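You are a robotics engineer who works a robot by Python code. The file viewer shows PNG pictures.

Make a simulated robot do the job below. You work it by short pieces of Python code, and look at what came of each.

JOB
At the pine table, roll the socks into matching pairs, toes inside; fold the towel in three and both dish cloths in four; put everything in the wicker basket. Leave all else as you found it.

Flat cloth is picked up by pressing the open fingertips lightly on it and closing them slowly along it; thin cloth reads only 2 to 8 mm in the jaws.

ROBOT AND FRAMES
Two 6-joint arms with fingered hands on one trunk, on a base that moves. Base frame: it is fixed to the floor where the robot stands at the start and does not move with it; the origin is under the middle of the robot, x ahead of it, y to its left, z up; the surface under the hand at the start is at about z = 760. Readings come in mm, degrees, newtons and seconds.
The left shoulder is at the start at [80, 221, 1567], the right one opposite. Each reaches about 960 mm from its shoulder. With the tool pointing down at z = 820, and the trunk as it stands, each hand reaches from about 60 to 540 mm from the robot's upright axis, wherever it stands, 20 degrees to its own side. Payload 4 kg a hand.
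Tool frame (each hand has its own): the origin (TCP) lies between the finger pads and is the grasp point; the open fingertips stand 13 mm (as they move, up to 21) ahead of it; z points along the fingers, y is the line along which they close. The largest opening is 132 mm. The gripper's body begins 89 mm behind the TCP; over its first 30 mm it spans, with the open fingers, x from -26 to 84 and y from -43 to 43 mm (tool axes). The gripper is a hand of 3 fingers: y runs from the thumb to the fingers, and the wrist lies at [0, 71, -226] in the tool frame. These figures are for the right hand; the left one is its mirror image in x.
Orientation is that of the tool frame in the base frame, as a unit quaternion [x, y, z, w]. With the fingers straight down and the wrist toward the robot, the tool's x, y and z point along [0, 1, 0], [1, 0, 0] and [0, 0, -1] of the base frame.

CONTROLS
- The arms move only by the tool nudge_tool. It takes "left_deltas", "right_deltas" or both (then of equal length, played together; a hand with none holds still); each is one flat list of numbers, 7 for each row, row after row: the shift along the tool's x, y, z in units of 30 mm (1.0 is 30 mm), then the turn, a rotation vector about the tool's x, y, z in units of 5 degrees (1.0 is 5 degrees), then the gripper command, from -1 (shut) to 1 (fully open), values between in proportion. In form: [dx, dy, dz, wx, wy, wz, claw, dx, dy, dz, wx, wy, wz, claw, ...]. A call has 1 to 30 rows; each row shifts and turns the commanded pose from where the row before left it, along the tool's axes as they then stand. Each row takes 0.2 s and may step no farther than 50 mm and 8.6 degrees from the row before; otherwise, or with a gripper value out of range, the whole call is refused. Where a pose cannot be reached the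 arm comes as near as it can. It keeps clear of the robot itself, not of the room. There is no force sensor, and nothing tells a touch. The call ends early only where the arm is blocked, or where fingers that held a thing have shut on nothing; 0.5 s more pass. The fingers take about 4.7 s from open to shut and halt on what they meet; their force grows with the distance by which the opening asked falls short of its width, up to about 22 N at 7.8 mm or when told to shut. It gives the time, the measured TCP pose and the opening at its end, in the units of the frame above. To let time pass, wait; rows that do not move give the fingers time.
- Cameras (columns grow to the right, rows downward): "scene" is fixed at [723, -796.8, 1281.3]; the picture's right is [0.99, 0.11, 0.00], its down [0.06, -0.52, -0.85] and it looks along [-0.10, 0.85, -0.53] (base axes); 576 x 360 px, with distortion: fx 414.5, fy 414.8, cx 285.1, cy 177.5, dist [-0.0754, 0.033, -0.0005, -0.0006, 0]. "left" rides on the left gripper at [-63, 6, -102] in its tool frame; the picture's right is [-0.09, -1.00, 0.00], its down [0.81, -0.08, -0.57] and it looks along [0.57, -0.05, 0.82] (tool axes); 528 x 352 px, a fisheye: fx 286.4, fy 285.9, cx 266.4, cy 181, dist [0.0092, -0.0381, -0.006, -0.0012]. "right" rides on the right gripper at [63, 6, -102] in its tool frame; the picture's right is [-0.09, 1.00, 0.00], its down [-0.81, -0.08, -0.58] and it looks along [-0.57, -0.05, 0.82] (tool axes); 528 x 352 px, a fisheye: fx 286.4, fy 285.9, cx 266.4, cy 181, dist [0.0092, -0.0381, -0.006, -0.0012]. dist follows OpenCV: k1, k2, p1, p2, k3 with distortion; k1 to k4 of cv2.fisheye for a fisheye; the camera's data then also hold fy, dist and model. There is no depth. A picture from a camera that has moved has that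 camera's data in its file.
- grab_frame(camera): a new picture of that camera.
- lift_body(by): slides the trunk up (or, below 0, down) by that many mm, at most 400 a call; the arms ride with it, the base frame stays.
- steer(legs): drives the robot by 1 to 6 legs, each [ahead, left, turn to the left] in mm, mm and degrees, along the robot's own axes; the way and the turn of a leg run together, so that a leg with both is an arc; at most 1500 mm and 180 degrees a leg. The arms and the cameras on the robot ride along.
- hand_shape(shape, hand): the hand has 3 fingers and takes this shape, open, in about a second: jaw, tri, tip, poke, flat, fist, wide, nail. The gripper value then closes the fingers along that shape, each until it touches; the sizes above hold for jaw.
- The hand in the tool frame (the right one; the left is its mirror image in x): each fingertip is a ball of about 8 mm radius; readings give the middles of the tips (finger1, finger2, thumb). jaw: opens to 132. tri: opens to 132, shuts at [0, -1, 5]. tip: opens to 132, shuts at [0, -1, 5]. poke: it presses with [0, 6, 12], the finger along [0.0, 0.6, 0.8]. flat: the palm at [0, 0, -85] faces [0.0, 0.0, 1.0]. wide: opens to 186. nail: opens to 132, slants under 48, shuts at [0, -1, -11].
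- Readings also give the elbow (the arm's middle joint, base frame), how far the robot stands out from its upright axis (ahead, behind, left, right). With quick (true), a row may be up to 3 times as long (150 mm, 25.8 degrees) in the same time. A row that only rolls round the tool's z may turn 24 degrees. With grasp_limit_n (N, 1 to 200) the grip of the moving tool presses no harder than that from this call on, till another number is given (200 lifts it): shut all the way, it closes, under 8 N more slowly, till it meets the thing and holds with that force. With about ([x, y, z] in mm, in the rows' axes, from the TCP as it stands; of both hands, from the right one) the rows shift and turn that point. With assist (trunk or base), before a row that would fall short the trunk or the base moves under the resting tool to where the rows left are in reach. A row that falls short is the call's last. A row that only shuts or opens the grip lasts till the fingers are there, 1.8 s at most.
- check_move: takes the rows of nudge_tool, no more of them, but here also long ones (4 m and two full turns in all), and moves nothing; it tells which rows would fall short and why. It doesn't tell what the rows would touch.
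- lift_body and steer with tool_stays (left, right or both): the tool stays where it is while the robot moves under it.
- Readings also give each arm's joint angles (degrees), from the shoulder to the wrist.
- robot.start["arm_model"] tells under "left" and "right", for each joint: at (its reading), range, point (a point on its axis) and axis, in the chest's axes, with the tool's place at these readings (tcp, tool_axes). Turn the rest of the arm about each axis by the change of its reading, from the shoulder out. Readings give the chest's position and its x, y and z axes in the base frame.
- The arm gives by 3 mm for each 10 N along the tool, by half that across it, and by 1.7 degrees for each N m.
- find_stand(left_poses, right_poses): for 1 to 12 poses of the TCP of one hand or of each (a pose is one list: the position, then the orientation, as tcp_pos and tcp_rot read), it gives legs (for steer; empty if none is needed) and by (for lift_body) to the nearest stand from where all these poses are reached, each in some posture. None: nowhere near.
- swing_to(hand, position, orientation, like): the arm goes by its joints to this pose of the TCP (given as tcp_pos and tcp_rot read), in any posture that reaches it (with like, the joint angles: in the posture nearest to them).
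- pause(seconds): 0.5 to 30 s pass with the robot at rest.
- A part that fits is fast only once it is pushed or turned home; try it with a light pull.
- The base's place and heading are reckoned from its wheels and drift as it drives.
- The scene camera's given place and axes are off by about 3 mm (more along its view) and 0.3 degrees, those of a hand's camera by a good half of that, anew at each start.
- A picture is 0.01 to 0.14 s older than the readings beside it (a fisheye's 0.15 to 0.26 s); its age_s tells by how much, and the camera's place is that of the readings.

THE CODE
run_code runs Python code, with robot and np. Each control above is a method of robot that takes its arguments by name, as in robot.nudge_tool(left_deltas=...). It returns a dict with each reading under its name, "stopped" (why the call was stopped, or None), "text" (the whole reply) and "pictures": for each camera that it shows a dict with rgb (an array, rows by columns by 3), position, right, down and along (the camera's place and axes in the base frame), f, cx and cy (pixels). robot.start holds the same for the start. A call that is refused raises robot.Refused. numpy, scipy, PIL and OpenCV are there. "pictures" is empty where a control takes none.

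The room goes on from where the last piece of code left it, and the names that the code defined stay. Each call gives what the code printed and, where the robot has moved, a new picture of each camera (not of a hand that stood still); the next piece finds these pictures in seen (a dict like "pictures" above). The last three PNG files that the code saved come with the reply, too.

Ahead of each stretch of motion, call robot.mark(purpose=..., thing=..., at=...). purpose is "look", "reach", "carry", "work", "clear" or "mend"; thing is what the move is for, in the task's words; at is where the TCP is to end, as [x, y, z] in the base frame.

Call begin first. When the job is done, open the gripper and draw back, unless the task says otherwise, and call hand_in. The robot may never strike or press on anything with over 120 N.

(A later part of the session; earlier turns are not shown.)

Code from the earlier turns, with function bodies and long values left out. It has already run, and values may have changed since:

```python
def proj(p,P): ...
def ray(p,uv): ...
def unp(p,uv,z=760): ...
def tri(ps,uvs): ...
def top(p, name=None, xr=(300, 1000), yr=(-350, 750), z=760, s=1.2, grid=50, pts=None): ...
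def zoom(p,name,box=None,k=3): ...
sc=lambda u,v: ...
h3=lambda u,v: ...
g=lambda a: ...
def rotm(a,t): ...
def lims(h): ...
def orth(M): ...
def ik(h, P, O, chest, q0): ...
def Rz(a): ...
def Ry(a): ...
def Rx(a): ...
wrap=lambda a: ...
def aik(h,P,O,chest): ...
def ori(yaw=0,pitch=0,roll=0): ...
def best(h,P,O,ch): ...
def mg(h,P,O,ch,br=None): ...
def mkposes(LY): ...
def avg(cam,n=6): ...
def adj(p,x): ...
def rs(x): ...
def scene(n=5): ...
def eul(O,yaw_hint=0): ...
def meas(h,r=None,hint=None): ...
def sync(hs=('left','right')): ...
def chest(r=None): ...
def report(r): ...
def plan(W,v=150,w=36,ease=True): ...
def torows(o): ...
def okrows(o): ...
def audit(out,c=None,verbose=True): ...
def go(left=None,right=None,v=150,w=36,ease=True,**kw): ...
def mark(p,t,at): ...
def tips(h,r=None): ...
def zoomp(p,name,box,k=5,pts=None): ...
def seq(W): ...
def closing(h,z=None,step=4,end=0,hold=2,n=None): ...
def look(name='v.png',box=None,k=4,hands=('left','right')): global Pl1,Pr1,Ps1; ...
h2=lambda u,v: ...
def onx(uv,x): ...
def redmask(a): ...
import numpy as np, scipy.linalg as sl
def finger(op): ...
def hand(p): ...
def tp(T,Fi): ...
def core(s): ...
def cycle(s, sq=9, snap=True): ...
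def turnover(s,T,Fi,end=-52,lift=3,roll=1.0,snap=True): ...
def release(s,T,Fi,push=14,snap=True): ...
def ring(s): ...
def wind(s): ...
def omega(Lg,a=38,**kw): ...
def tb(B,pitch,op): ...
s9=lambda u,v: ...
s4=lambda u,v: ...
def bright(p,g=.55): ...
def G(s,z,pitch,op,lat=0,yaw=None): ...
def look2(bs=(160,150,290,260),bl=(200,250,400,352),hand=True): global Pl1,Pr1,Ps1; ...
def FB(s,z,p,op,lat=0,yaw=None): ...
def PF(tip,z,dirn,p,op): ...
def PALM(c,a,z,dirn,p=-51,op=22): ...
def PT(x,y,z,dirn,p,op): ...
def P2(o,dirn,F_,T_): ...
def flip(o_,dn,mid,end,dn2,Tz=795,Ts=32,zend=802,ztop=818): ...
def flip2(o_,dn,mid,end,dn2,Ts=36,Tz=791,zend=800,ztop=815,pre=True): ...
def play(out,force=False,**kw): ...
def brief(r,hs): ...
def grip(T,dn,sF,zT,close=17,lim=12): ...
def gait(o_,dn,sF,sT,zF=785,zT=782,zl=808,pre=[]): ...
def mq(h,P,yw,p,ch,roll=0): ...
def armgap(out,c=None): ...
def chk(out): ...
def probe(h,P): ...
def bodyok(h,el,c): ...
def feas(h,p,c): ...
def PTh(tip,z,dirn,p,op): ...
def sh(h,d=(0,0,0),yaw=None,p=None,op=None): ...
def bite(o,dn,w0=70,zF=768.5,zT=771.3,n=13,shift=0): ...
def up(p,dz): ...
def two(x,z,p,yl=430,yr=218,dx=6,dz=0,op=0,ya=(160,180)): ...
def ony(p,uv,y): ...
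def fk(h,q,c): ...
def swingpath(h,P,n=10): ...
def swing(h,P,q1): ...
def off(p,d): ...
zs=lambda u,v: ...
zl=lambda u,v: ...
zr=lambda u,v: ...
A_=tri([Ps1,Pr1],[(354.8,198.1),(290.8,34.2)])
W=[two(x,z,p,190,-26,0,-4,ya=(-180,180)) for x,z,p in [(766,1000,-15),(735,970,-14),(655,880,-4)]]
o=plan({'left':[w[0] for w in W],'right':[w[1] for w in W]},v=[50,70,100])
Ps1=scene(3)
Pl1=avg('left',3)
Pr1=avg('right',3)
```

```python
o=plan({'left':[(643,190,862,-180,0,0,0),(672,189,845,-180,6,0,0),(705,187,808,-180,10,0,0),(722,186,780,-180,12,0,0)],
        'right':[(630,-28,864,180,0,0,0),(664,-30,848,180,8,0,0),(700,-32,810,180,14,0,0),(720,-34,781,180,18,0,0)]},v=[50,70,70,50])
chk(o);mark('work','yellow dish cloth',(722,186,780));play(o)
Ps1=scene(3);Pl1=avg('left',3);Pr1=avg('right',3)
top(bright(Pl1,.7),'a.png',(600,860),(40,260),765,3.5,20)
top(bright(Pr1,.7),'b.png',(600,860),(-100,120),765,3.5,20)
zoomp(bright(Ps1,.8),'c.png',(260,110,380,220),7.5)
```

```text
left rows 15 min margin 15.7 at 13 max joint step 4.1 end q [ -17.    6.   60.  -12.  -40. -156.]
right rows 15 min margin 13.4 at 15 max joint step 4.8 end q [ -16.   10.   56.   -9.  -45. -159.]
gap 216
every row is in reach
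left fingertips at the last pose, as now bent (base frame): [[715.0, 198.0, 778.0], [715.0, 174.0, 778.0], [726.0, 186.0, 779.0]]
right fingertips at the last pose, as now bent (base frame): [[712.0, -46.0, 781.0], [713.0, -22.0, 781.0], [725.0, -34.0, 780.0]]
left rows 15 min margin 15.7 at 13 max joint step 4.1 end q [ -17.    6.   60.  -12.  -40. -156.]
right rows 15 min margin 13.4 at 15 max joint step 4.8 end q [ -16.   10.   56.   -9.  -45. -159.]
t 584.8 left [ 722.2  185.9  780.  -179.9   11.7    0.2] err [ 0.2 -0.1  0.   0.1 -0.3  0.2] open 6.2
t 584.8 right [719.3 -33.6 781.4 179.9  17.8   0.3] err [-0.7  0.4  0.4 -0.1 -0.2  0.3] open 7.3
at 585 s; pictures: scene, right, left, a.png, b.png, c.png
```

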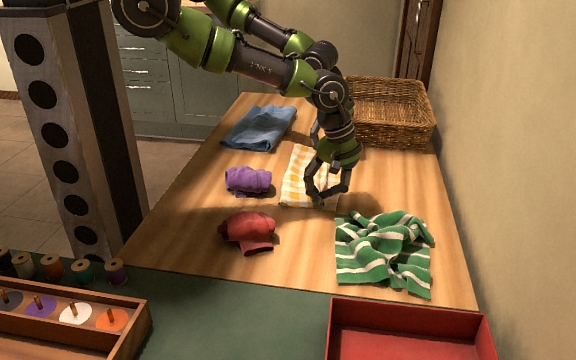

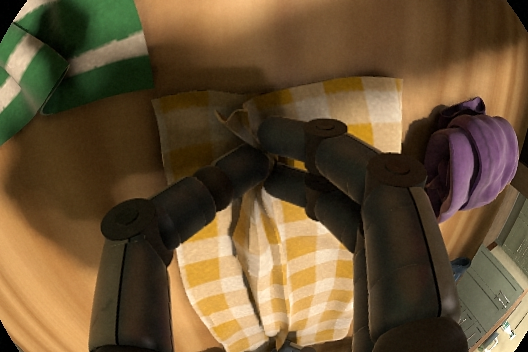

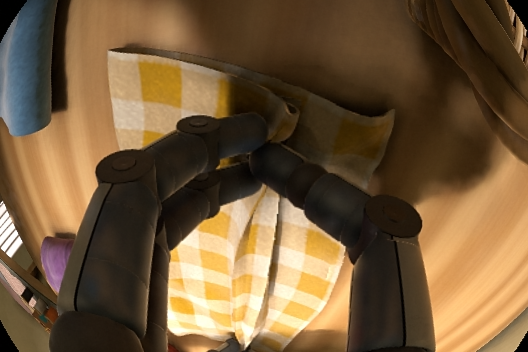

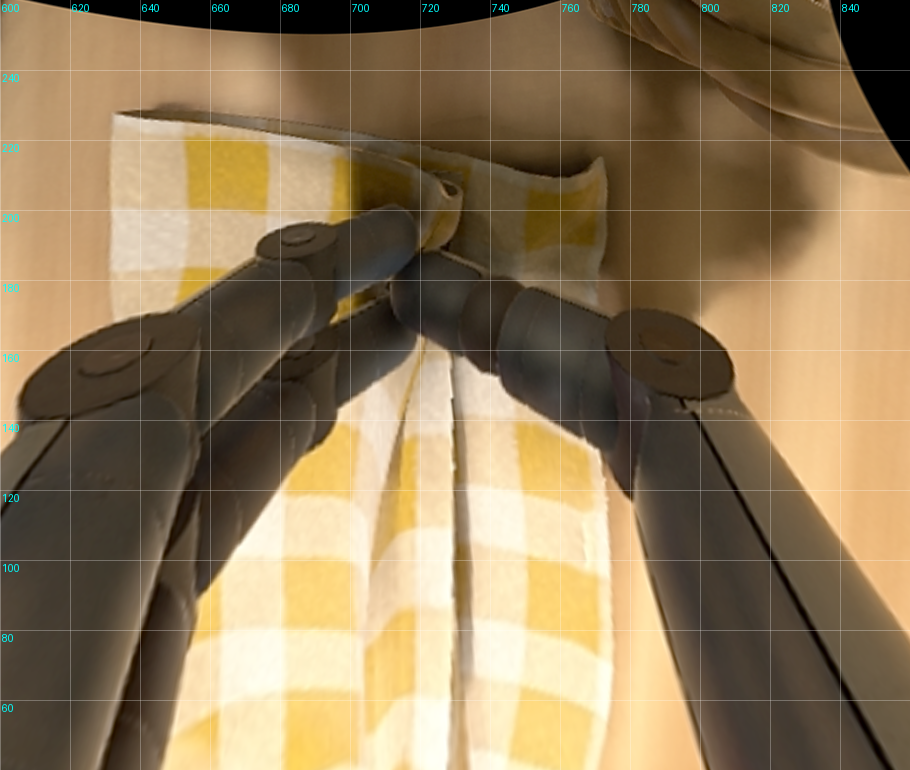

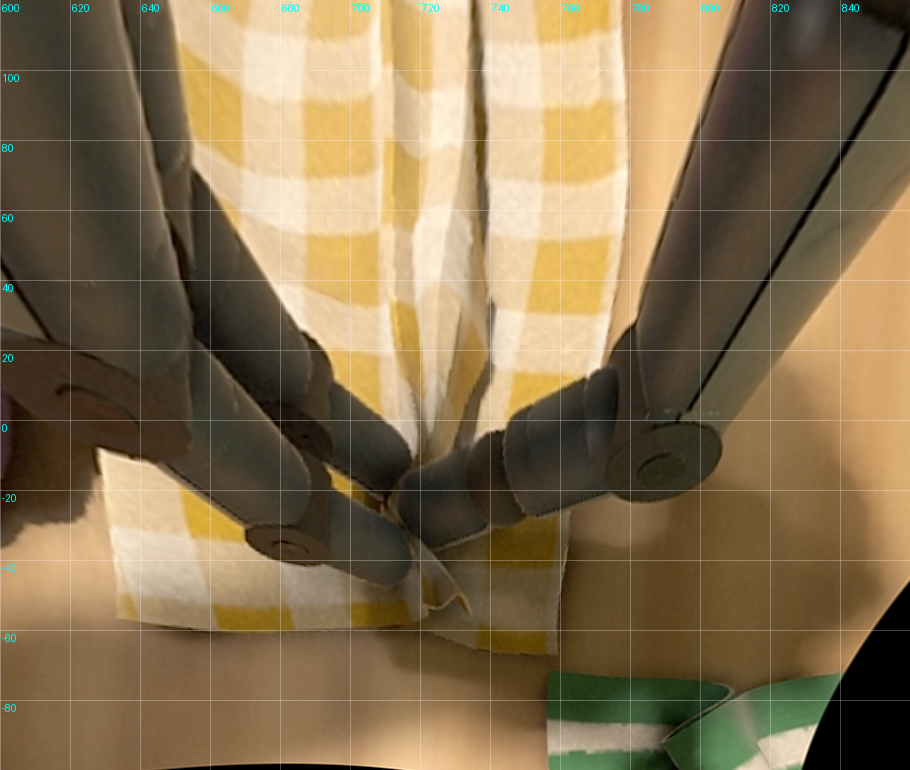

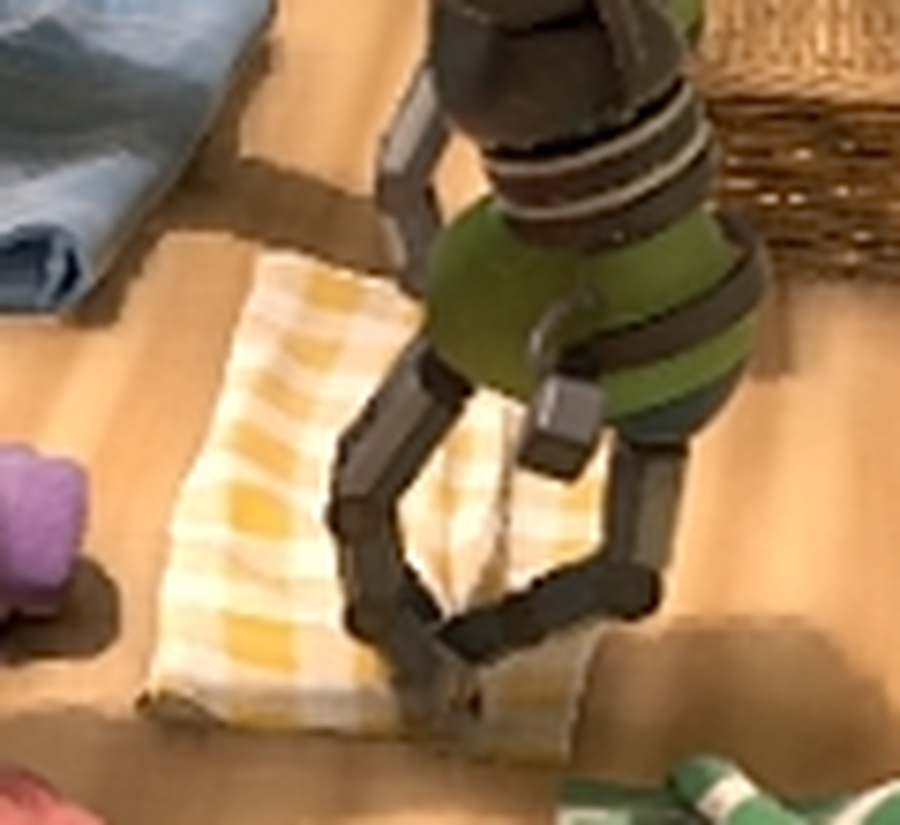

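```python
o=plan({'left':[(708,187,818,-180,-5,0,0),(700,187,828,-180,-38,0,0)],'right':[(706,-33,818,180,0,0,0),(700,-33,828,180,-32,0,0)]},v=60,w=40)
chk(o);mark('mend','yellow dish cloth',(700,187,828));play(o)
Ps1=scene(3);Pl1=avg('left',3);Pr1=avg('right',3)
zoomp(bright(Pl1,.6),'a.png',(160,20,420,350),2.8);zoomp(bright(Pr1,.6),'b.png',(120,20,380,350),2.8)
zoomp(bright(Ps1,.8),'c.png',(260,110,380,220),7.5)
```

```text
left rows 9 min margin 15.9 at 0 max joint step 27.3 end q [ -33.  -16.   73. -118.  -37.  -49.]
right rows 9 min margin 13.5 at 0 max joint step 26.1 end q [ -32.  -16.   77. -104.  -32.  -63.]
gap 220
every row is in reach
left fingertips at the last pose, as now bent (base frame): [[697.0, 199.0, 821.0], [697.0, 175.0, 821.0], [703.0, 187.0, 830.0]]
right fingertips at the last pose, as now bent (base frame): [[695.0, -45.0, 822.0], [696.0, -21.0, 823.0], [705.0, -33.0, 832.0]]
left rows 9 min margin 15.9 at 0 max joint step 27.3 end q [ -33.  -16.   73. -118.  -37.  -49.]
right rows 9 min margin 13.5 at 0 max joint step 26.1 end q [ -32.  -16.   77. -104.  -32.  -63.]
t 587.4 left [ 699.3  187.2  827.6 -180.3  -38.1   -0.1] err [-0.7  0.2 -0.4 -0.3 -0.1 -0.1] open 6.0
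t 587.4 right [699.3 -32.6 828.3 179.8 -32.   -0.1] err [-0.7  0.4  0.3 -0.2 -0.  -0.1] open 7.3
at 587 s; pictures: scene, right, left, a.png, b.png, c.png
```

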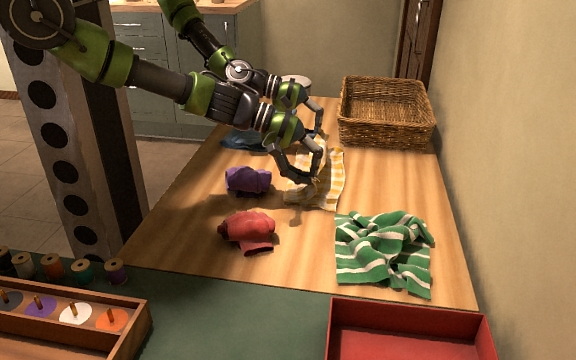

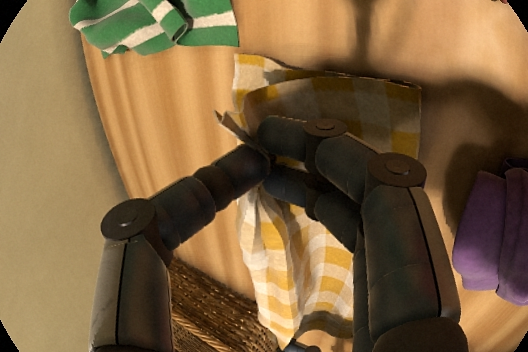

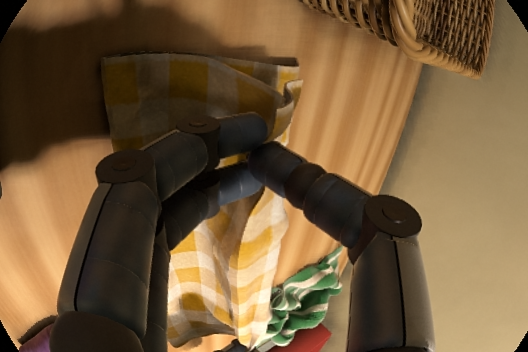

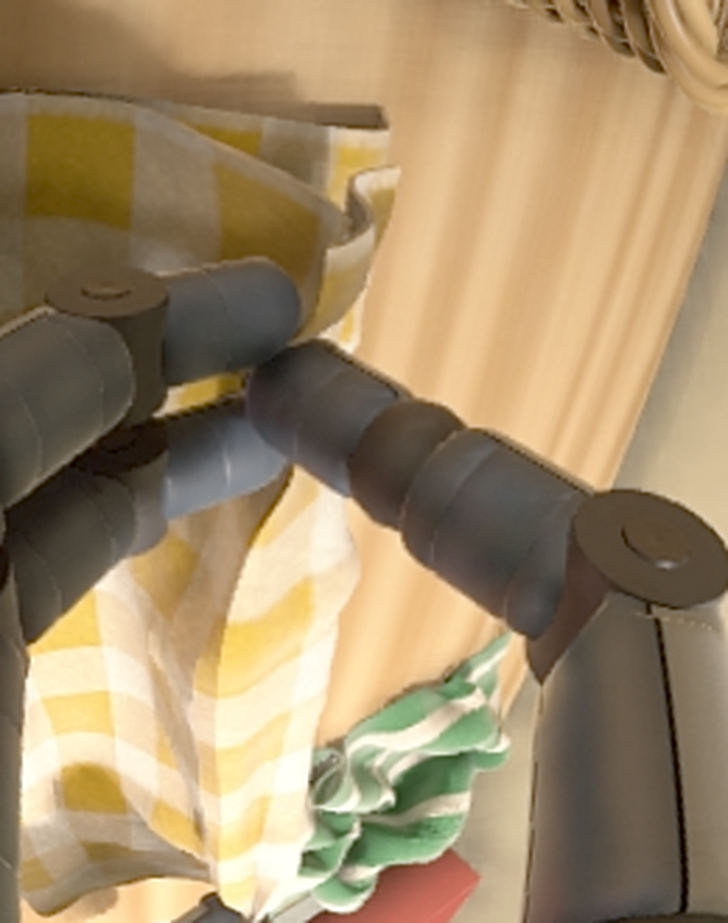

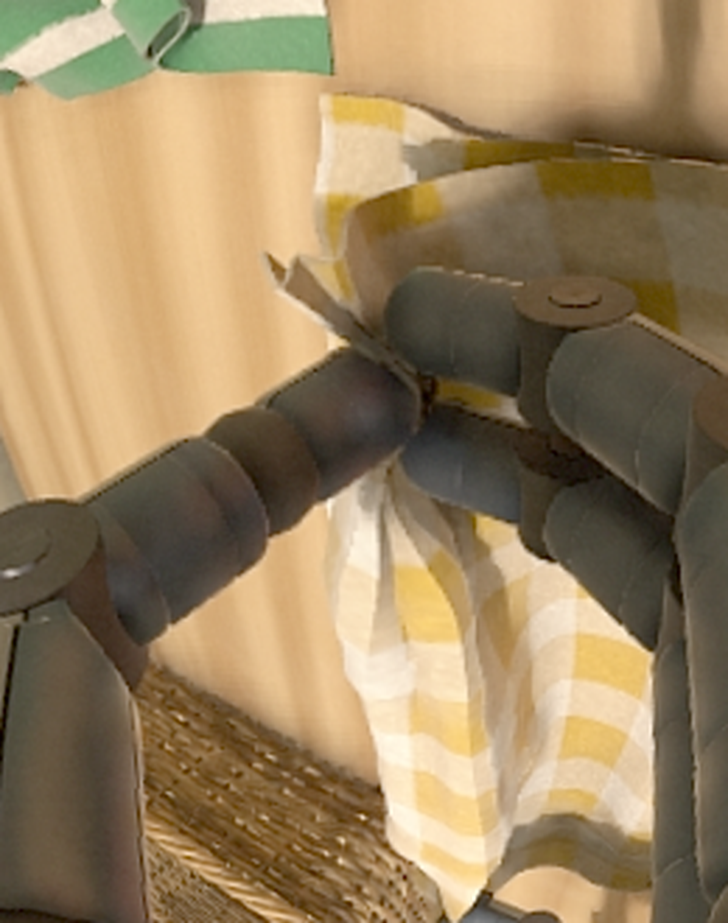

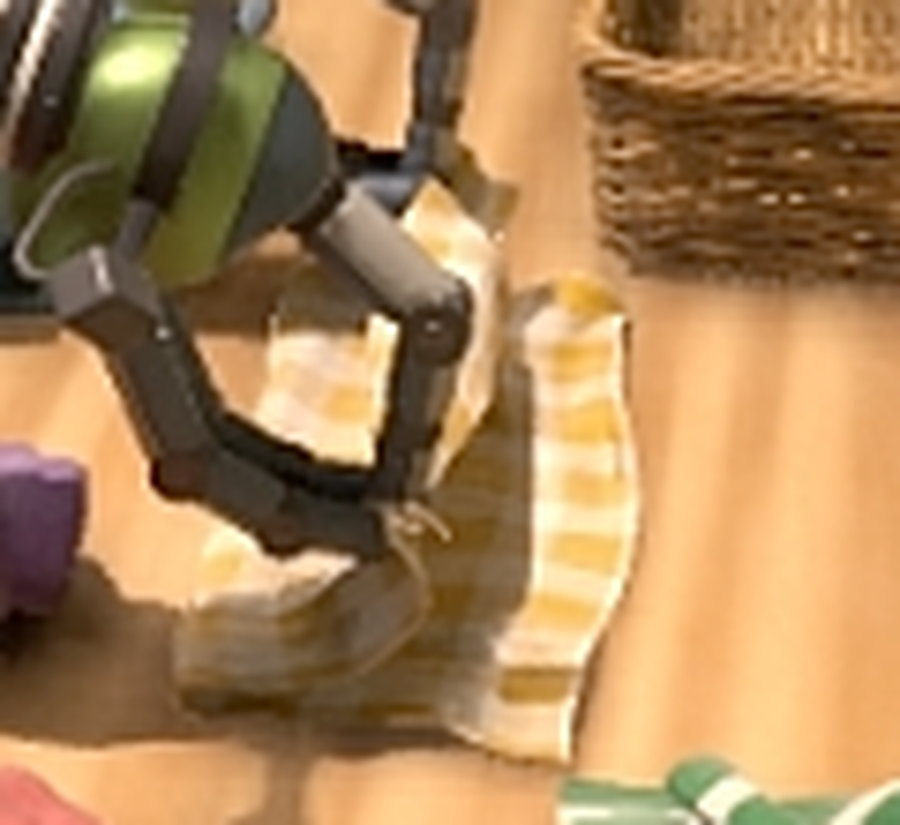

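```python
o=plan({'left':[(718,186,808,-180,-38,0,0),(714,186,786,-180,-32,0,0)],'right':[(718,-34,808,180,-32,0,0),(716,-34,785,180,-26,0,0)]},v=45,w=30)
mark('work','yellow dish cloth',(714,186,786));play(o)
Pl1=avg('left',2);Pr1=avg('right',2)
top(bright(Pl1,.7),'a.png',(600,860),(40,260),765,3.5,20)
top(bright(Pr1,.7),'b.png',(600,860),(-100,120),765,3.5,20)
```

```text
left rows 7 min margin 38.3 at 4 max joint step 2.9 end q [ -29.   -9.   62. -120.  -32.  -46.]
right rows 7 min margin 50.1 at 0 max joint step 4.2 end q [ -27.   -9.   66. -104.  -26.  -62.]
t 589.3 left [ 714.   185.7  786.2 -180.1  -32.    -0.2] err [ 0.  -0.3  0.2 -0.1 -0.  -0.2] open 6.0
t 589.3 right [714.9 -33.9 785.6 179.9 -26.2  -0. ] err [-1.1  0.1  0.6 -0.1 -0.2 -0. ] open 7.3
at 589 s; pictures: scene, right, left, a.png, b.png
```

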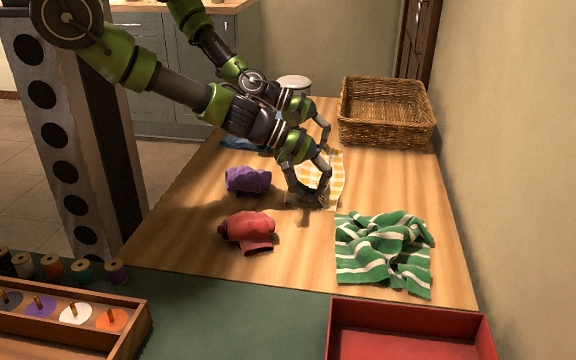

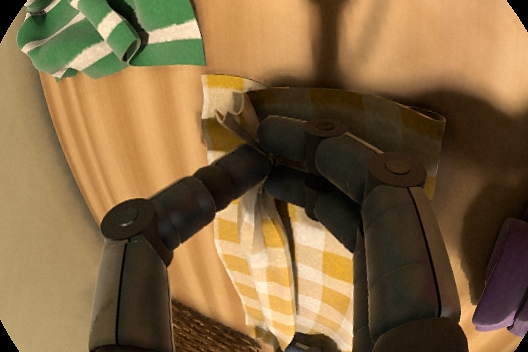

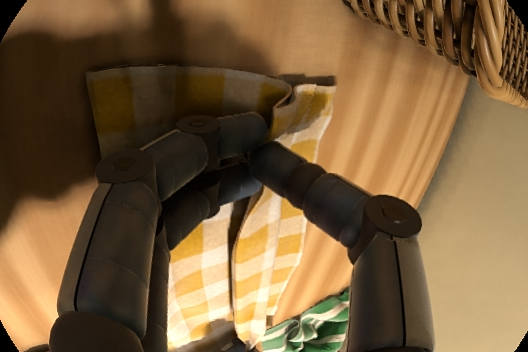

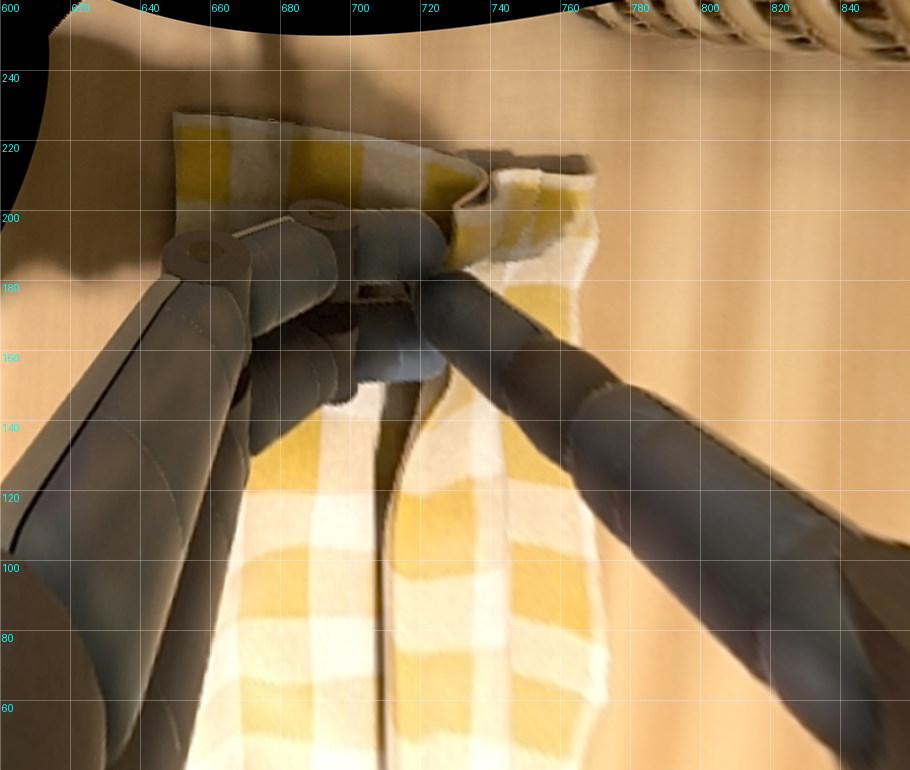

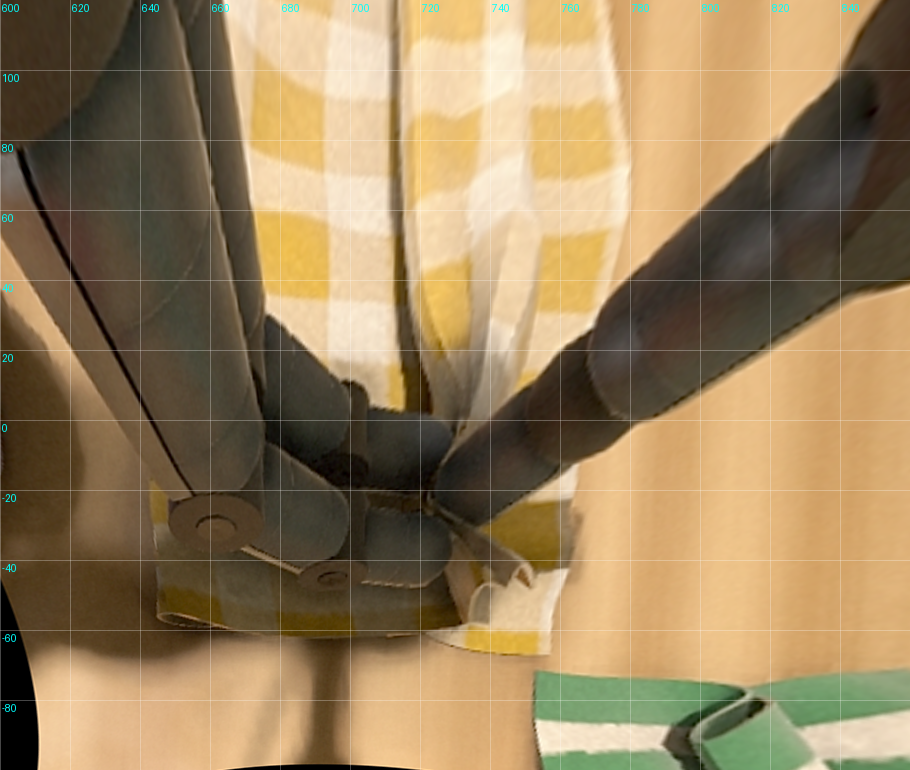

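```python
def LR(x,z,p,dx=0,yl=187,yr=-33,op=0,dp=0): return (x+dx,yl,z,-180,p,0,op),(x-dx,yr,z,180,p+dp,0,op)
def path(W,v,w=36): return plan({'left':[a[0] for a in W],'right':[a[1] for a in W]},v=v,w=w)
o=path([LR(680,832,-28),LR(618,858,-18,4)],[80,80])
mark('mend','yellow dish cloth',(622,187,858));play(o)
Pl1=avg('left',2);Pr1=avg('right',2);Ps1=scene(2)
top(bright(Pl1,.7),'a.png',(580,840),(40,260),765,3.5,20)
top(bright(Pr1,.7),'b.png',(580,840),(-100,120),765,3.5,20)
zoomp(bright(Ps1,.8),'c.png',(260,110,380,220),7.5)
```

```text
left rows 10 min margin 40.4 at 10 max joint step 7.0 end q [ -36.  -26.   97.  -61.  -34. -103.]
right rows 10 min margin 39.8 at 10 max joint step 7.2 end q [ -39.  -26.   97.  -63.  -38. -100.]
t 591.9 left [ 620.5  186.6  857.6 -179.9  -18.     0.1] err [-1.5 -0.4 -0.4  0.1  0.   0.1] open 6.0
t 591.9 right [612.7 -32.6 858.9 180.1 -18.   -0.1] err [-1.3  0.4  0.9  0.1  0.  -0.1] open 7.3
at 592 s; pictures: scene, right, left, a.png, b.png, c.png
```

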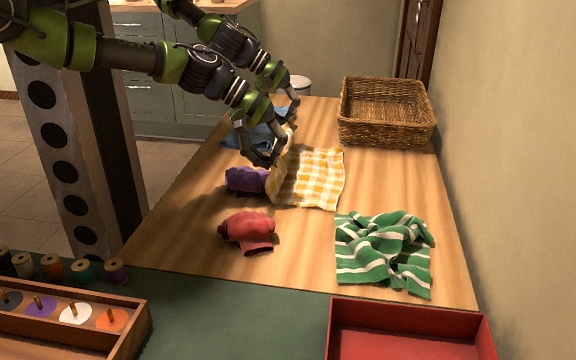

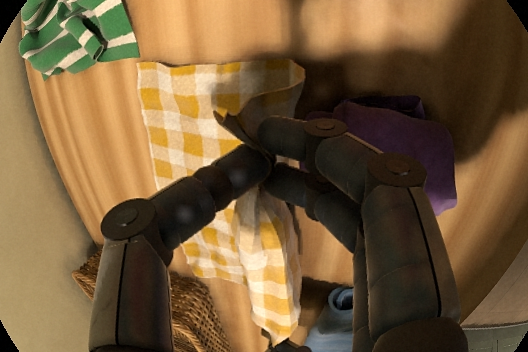

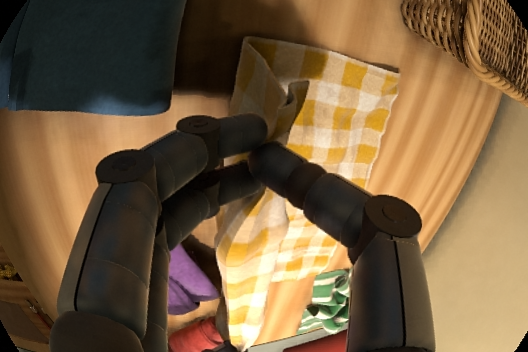

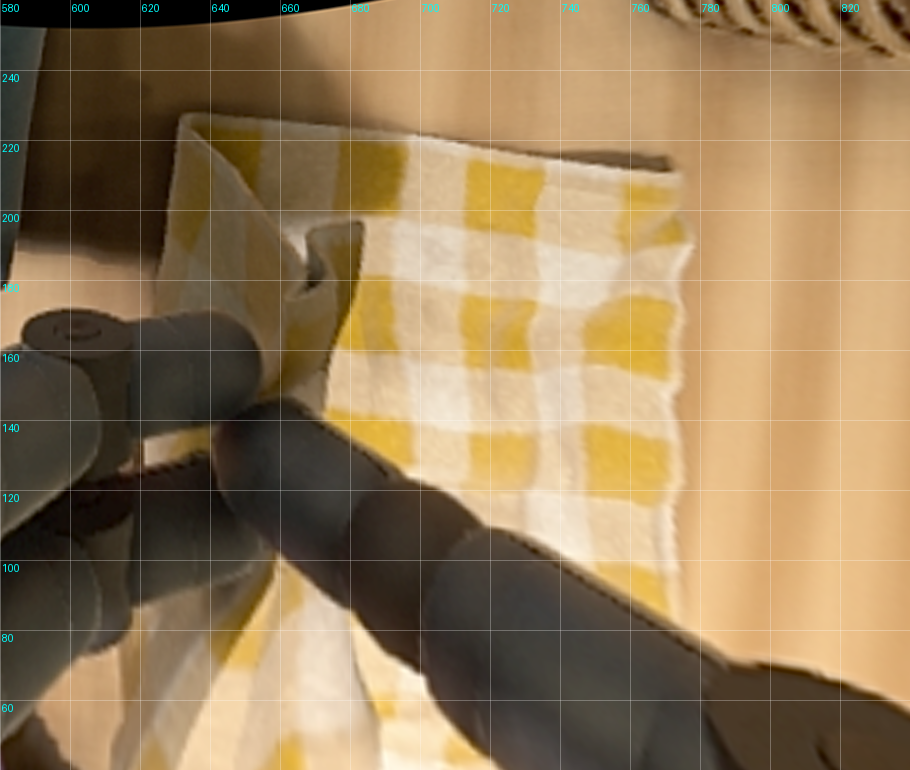

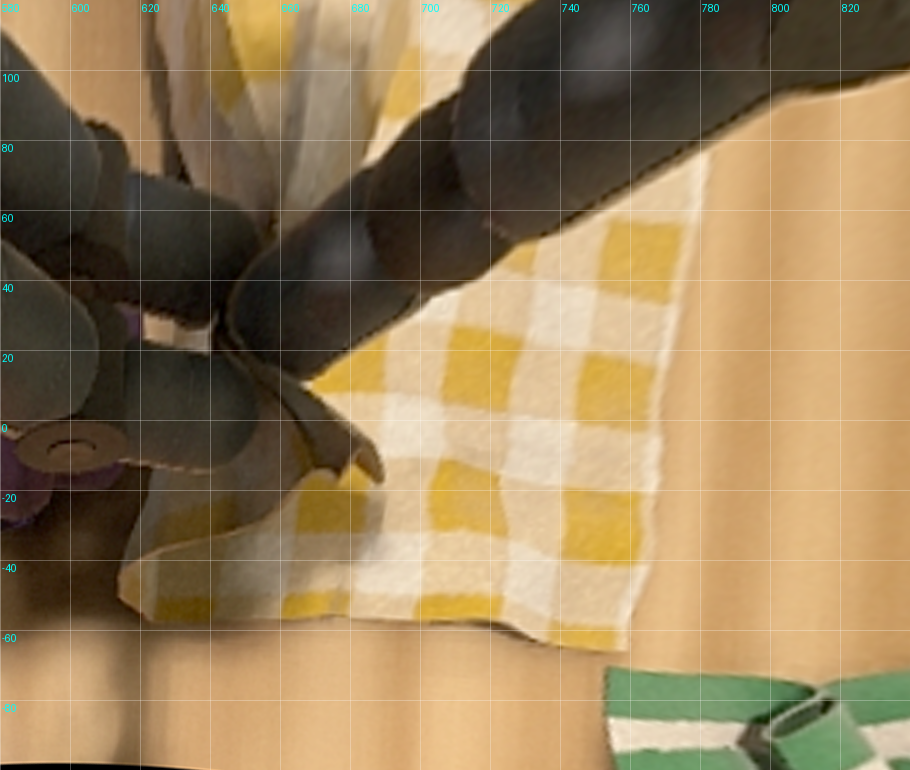

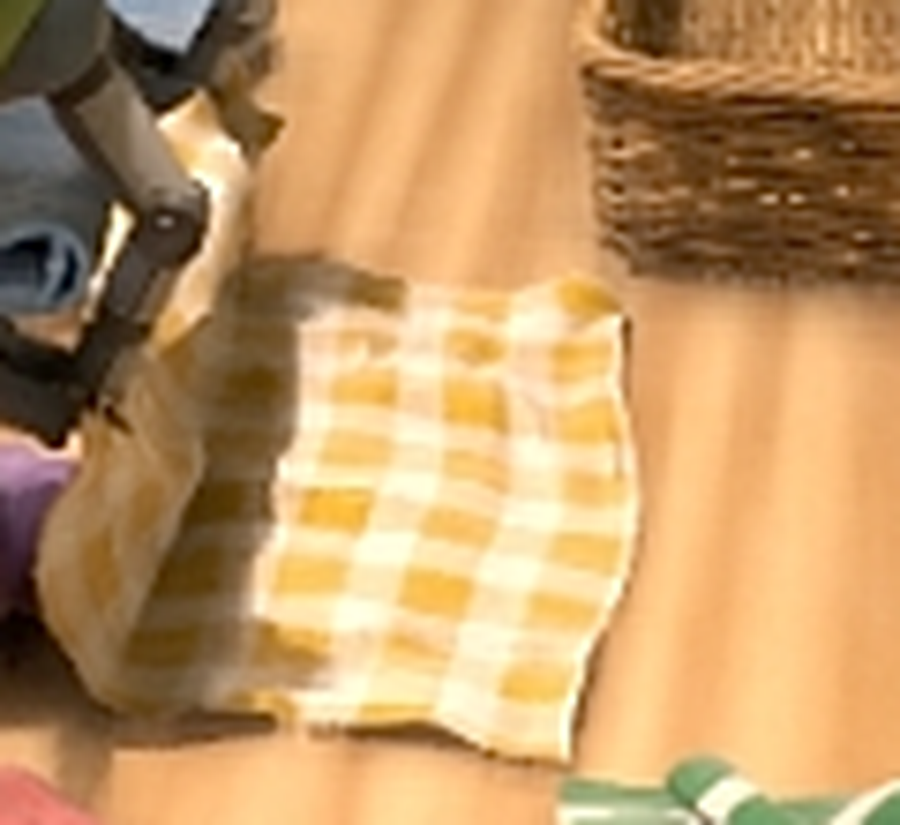

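```python
o=plan({'left':[(660,187,835,-180,-30,0,0),(684,187,803,-180,-32,0,0),(690,187,789,-180,-24,0,0),(705,186,782,-180,-8,0,0),(720,186,780,-180,8,0,0)],
        'right':[(655,-33,842,180,-12,0,0),(682,-33,810,180,-8,0,0),(690,-34,791,180,-3,0,0),(701,-34,783,180,6,0,0),(712,-34,781,180,14,0,0)]},v=[70,60,40,35,35],w=30)
chk(o);mark('work','yellow dish cloth',(720,186,780));play(o)
Ps1=scene(3);Pl1=avg('left',3);Pr1=avg('right',3)
top(bright(Pl1,.7),'a.png',(600,860),(40,260),765,3.5,20)
top(bright(Pr1,.7),'b.png',(600,860),(-100,120),765,3.5,20)
```

```text
left rows 16 min margin 19.0 at 16 max joint step 23.8 end q [ -18.    4.   63.  -15.  -37. -153.]
right rows 16 min margin 16.1 at 16 max joint step 7.1 end q [ -17.    6.   61.  -11.  -43. -156.]
gap 220
every row is in reach
left fingertips at the last pose, as now bent (base frame): [[713.0, 198.0, 778.0], [713.0, 174.0, 778.0], [723.0, 186.0, 779.0]]
right fingertips at the last pose, as now bent (base frame): [[705.0, -46.0, 780.0], [705.0, -22.0, 780.0], [717.0, -34.0, 780.0]]
left rows 16 min margin 19.0 at 16 max joint step 23.8 end q [ -18.    4.   63.  -15.  -37. -153.]
right rows 16 min margin 16.1 at 16 max joint step 7.1 end q [ -17.    6.   61.  -11.  -43. -156.]
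t 595.7 left [ 719.2  185.8  780.1 -180.     8.     0. ] err [-0.8 -0.2  0.1  0.  -0.   0. ] open 6.0
t 595.7 right [711.1 -33.9 781.7 179.9  13.8  -0.1] err [-0.9  0.1  0.7 -0.1 -0.2 -0.1] open 7.3
at 596 s; pictures: scene, right, left, a.png, b.png
```

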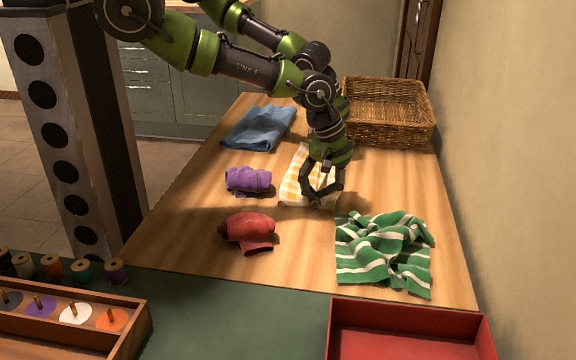

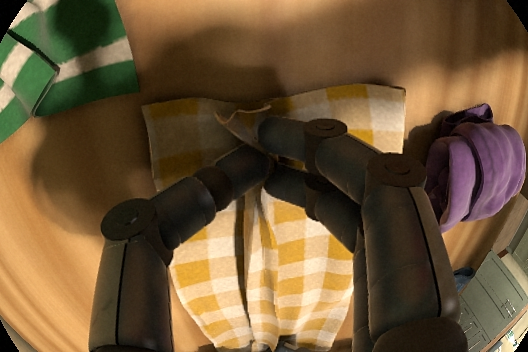

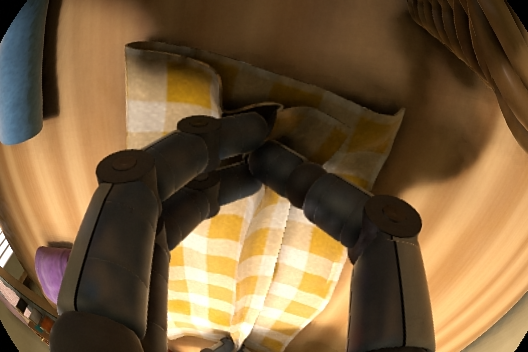

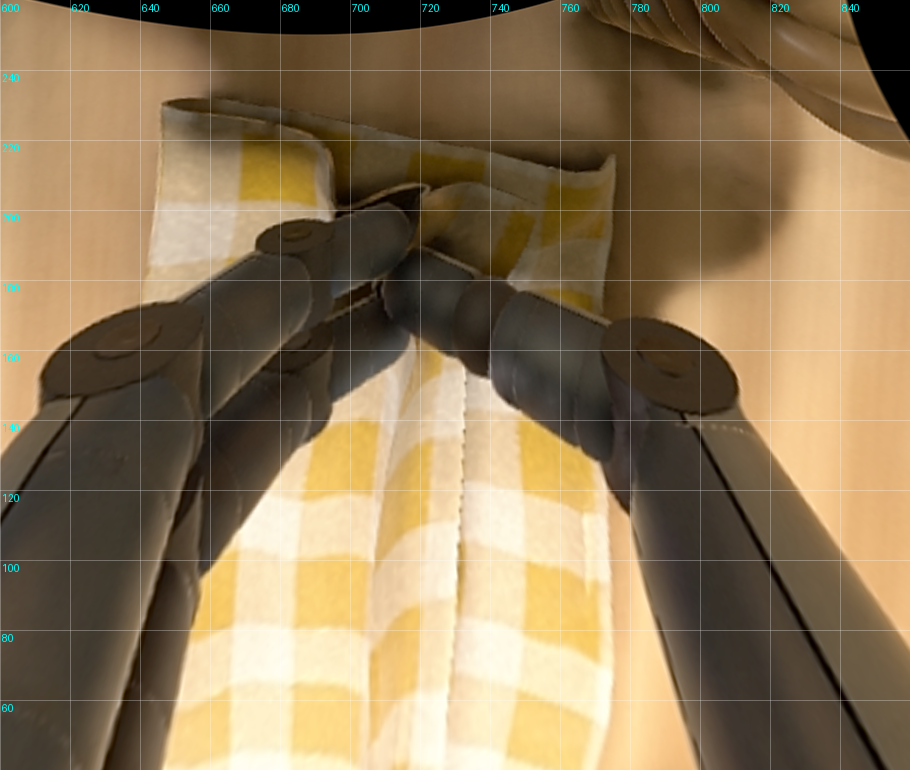

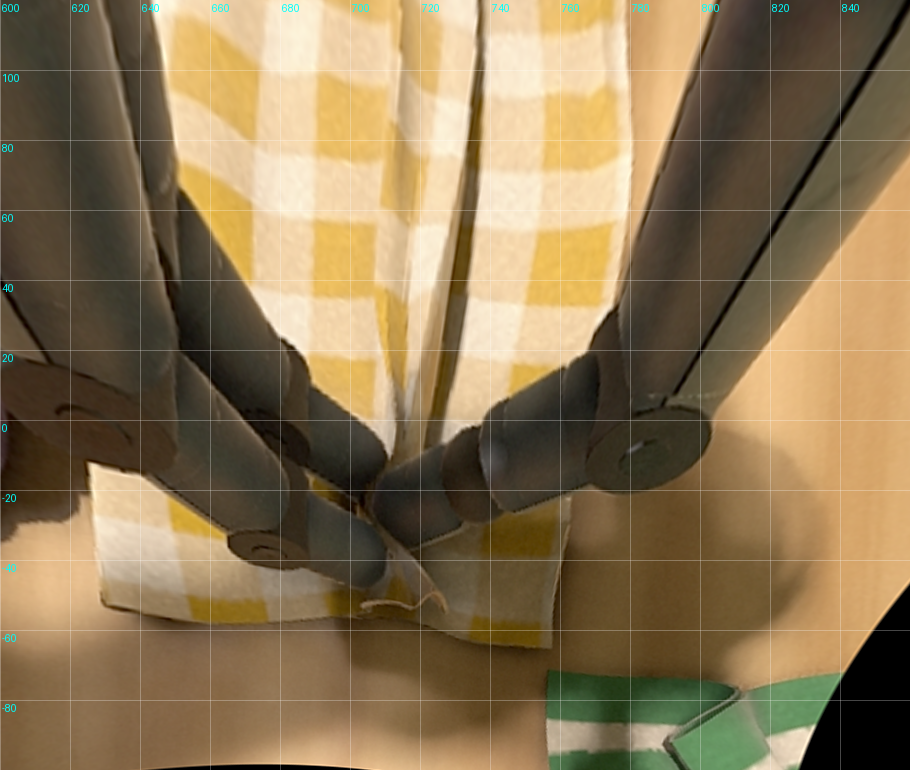

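```python
mark('clear','yellow dish cloth',(725,190,850))
o=plan({'left':[(722,186,783,-180,5,0,22),(726,190,850,-180,0,0,36)],'right':[(716,-34,784,180,10,0,22),(720,-38,850,180,2,0,36)]},v=[20,80])
play(o)
Ps1=scene(5);Pl1=avg('left',3);Pr1=avg('right',3)
top(bright(Pl1,.7),'a.png',(600,860),(20,260),765,3.5,20)
top(bright(Pr1,.7),'b.png',(600,860),(-100,140),765,3.5,20)
zoomp(bright(Ps1,.9),'c.png',(260,120,380,220),7.5)
```

```text
left rows 10 min margin 19.1 at 0 max joint step 5.3 end q [ -18.   -5.   84.  -17.  -42. -153.]
right rows 10 min margin 16.2 at 0 max joint step 5.6 end q [ -19.   -5.   85.  -17.  -44. -153.]
t 598.3 left [ 725.3  190.6  849.8 -180.     0.2    0. ] err [-0.7  0.6 -0.2  0.   0.2  0. ] open 35.1
t 598.3 right [719.7 -37.6 850.5 179.8   2.   -0.2] err [-0.3  0.4  0.5 -0.2  0.  -0.2] open 33.8
at 598 s; pictures: scene, right, left, a.png, b.png, c.png
```

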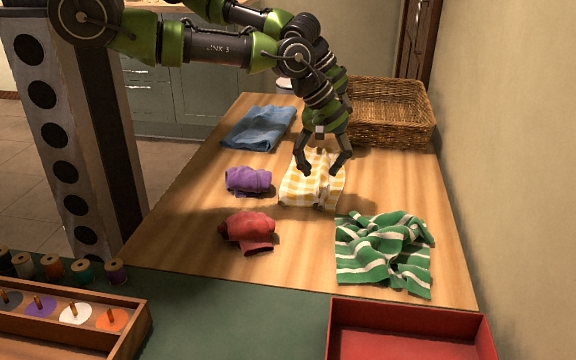

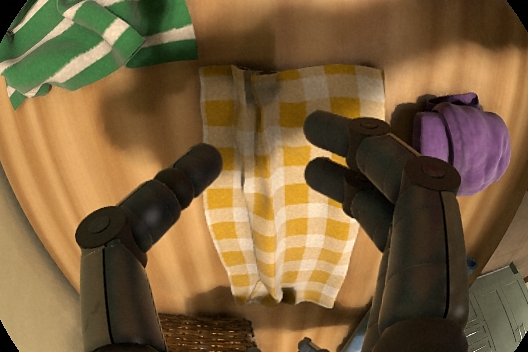

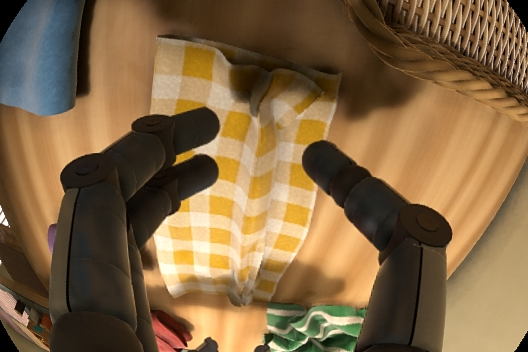

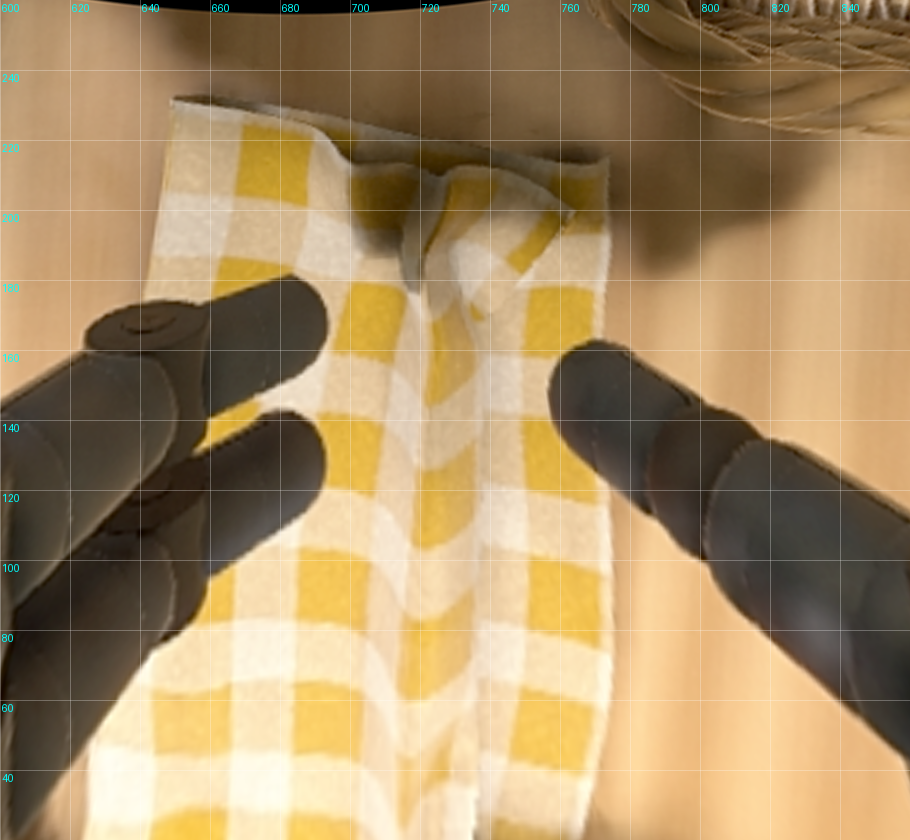

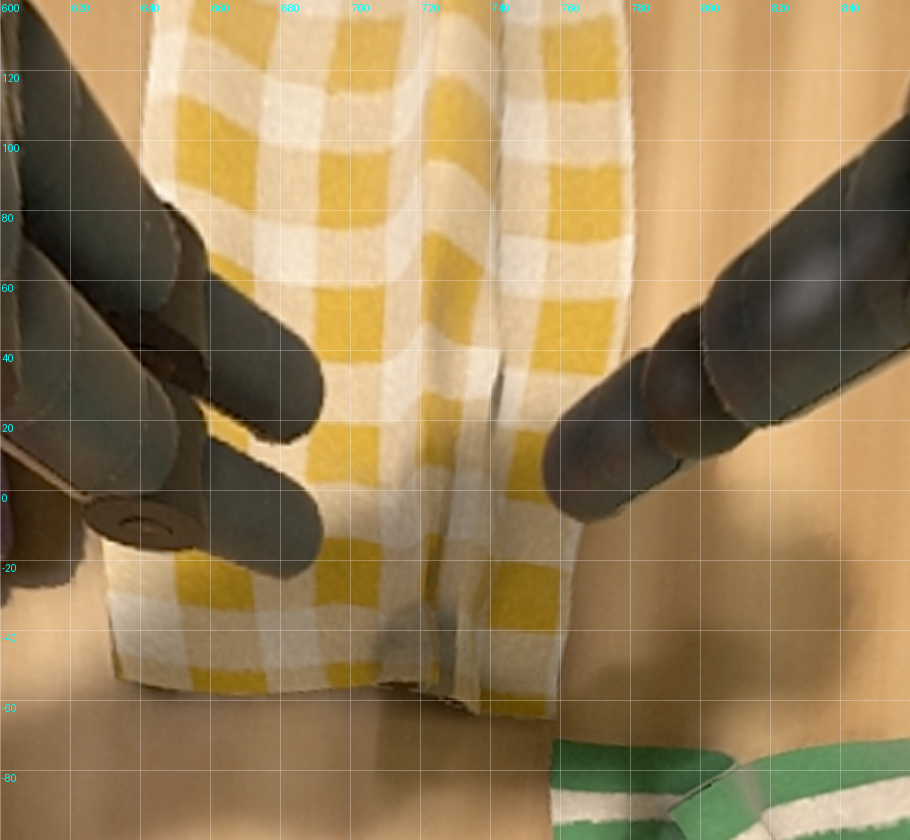

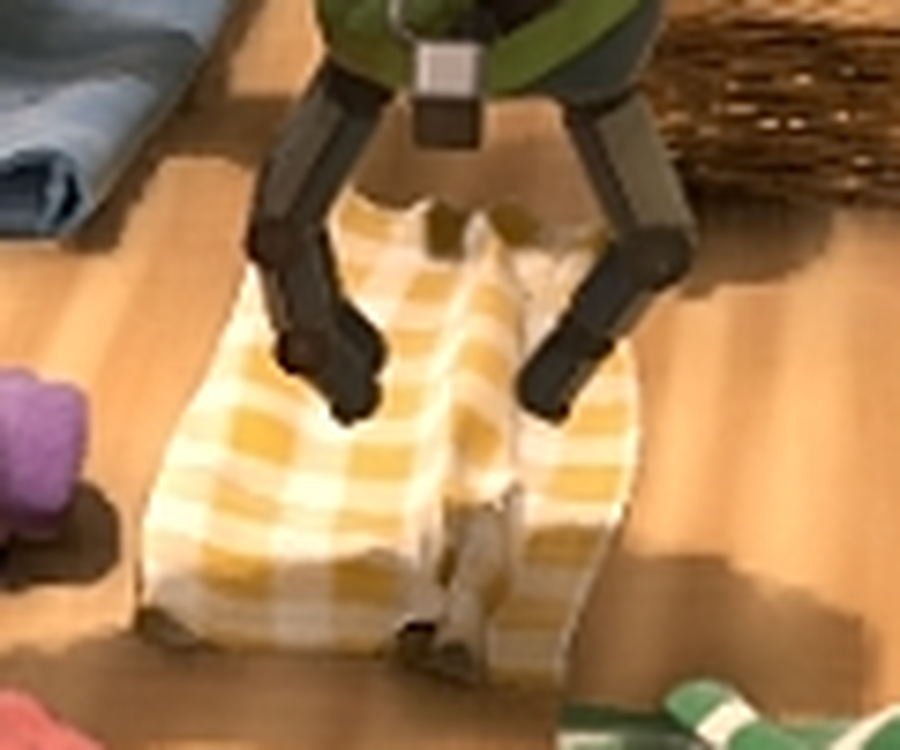

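```python
Ps1=scene(10);Pl1=avg('left',8);Pr1=avg('right',8)
zoomp(bright(Pl1,.7),'a.png',(200,40,360,320),3.6);zoomp(bright(Pr1,.7),'b.png',(180,50,340,320),3.6)
zoomp(bright(Ps1,1.1),'c.png',(300,140,355,215),13)
```

```text
at 598 s; pictures: a.png, b.png, c.png
```

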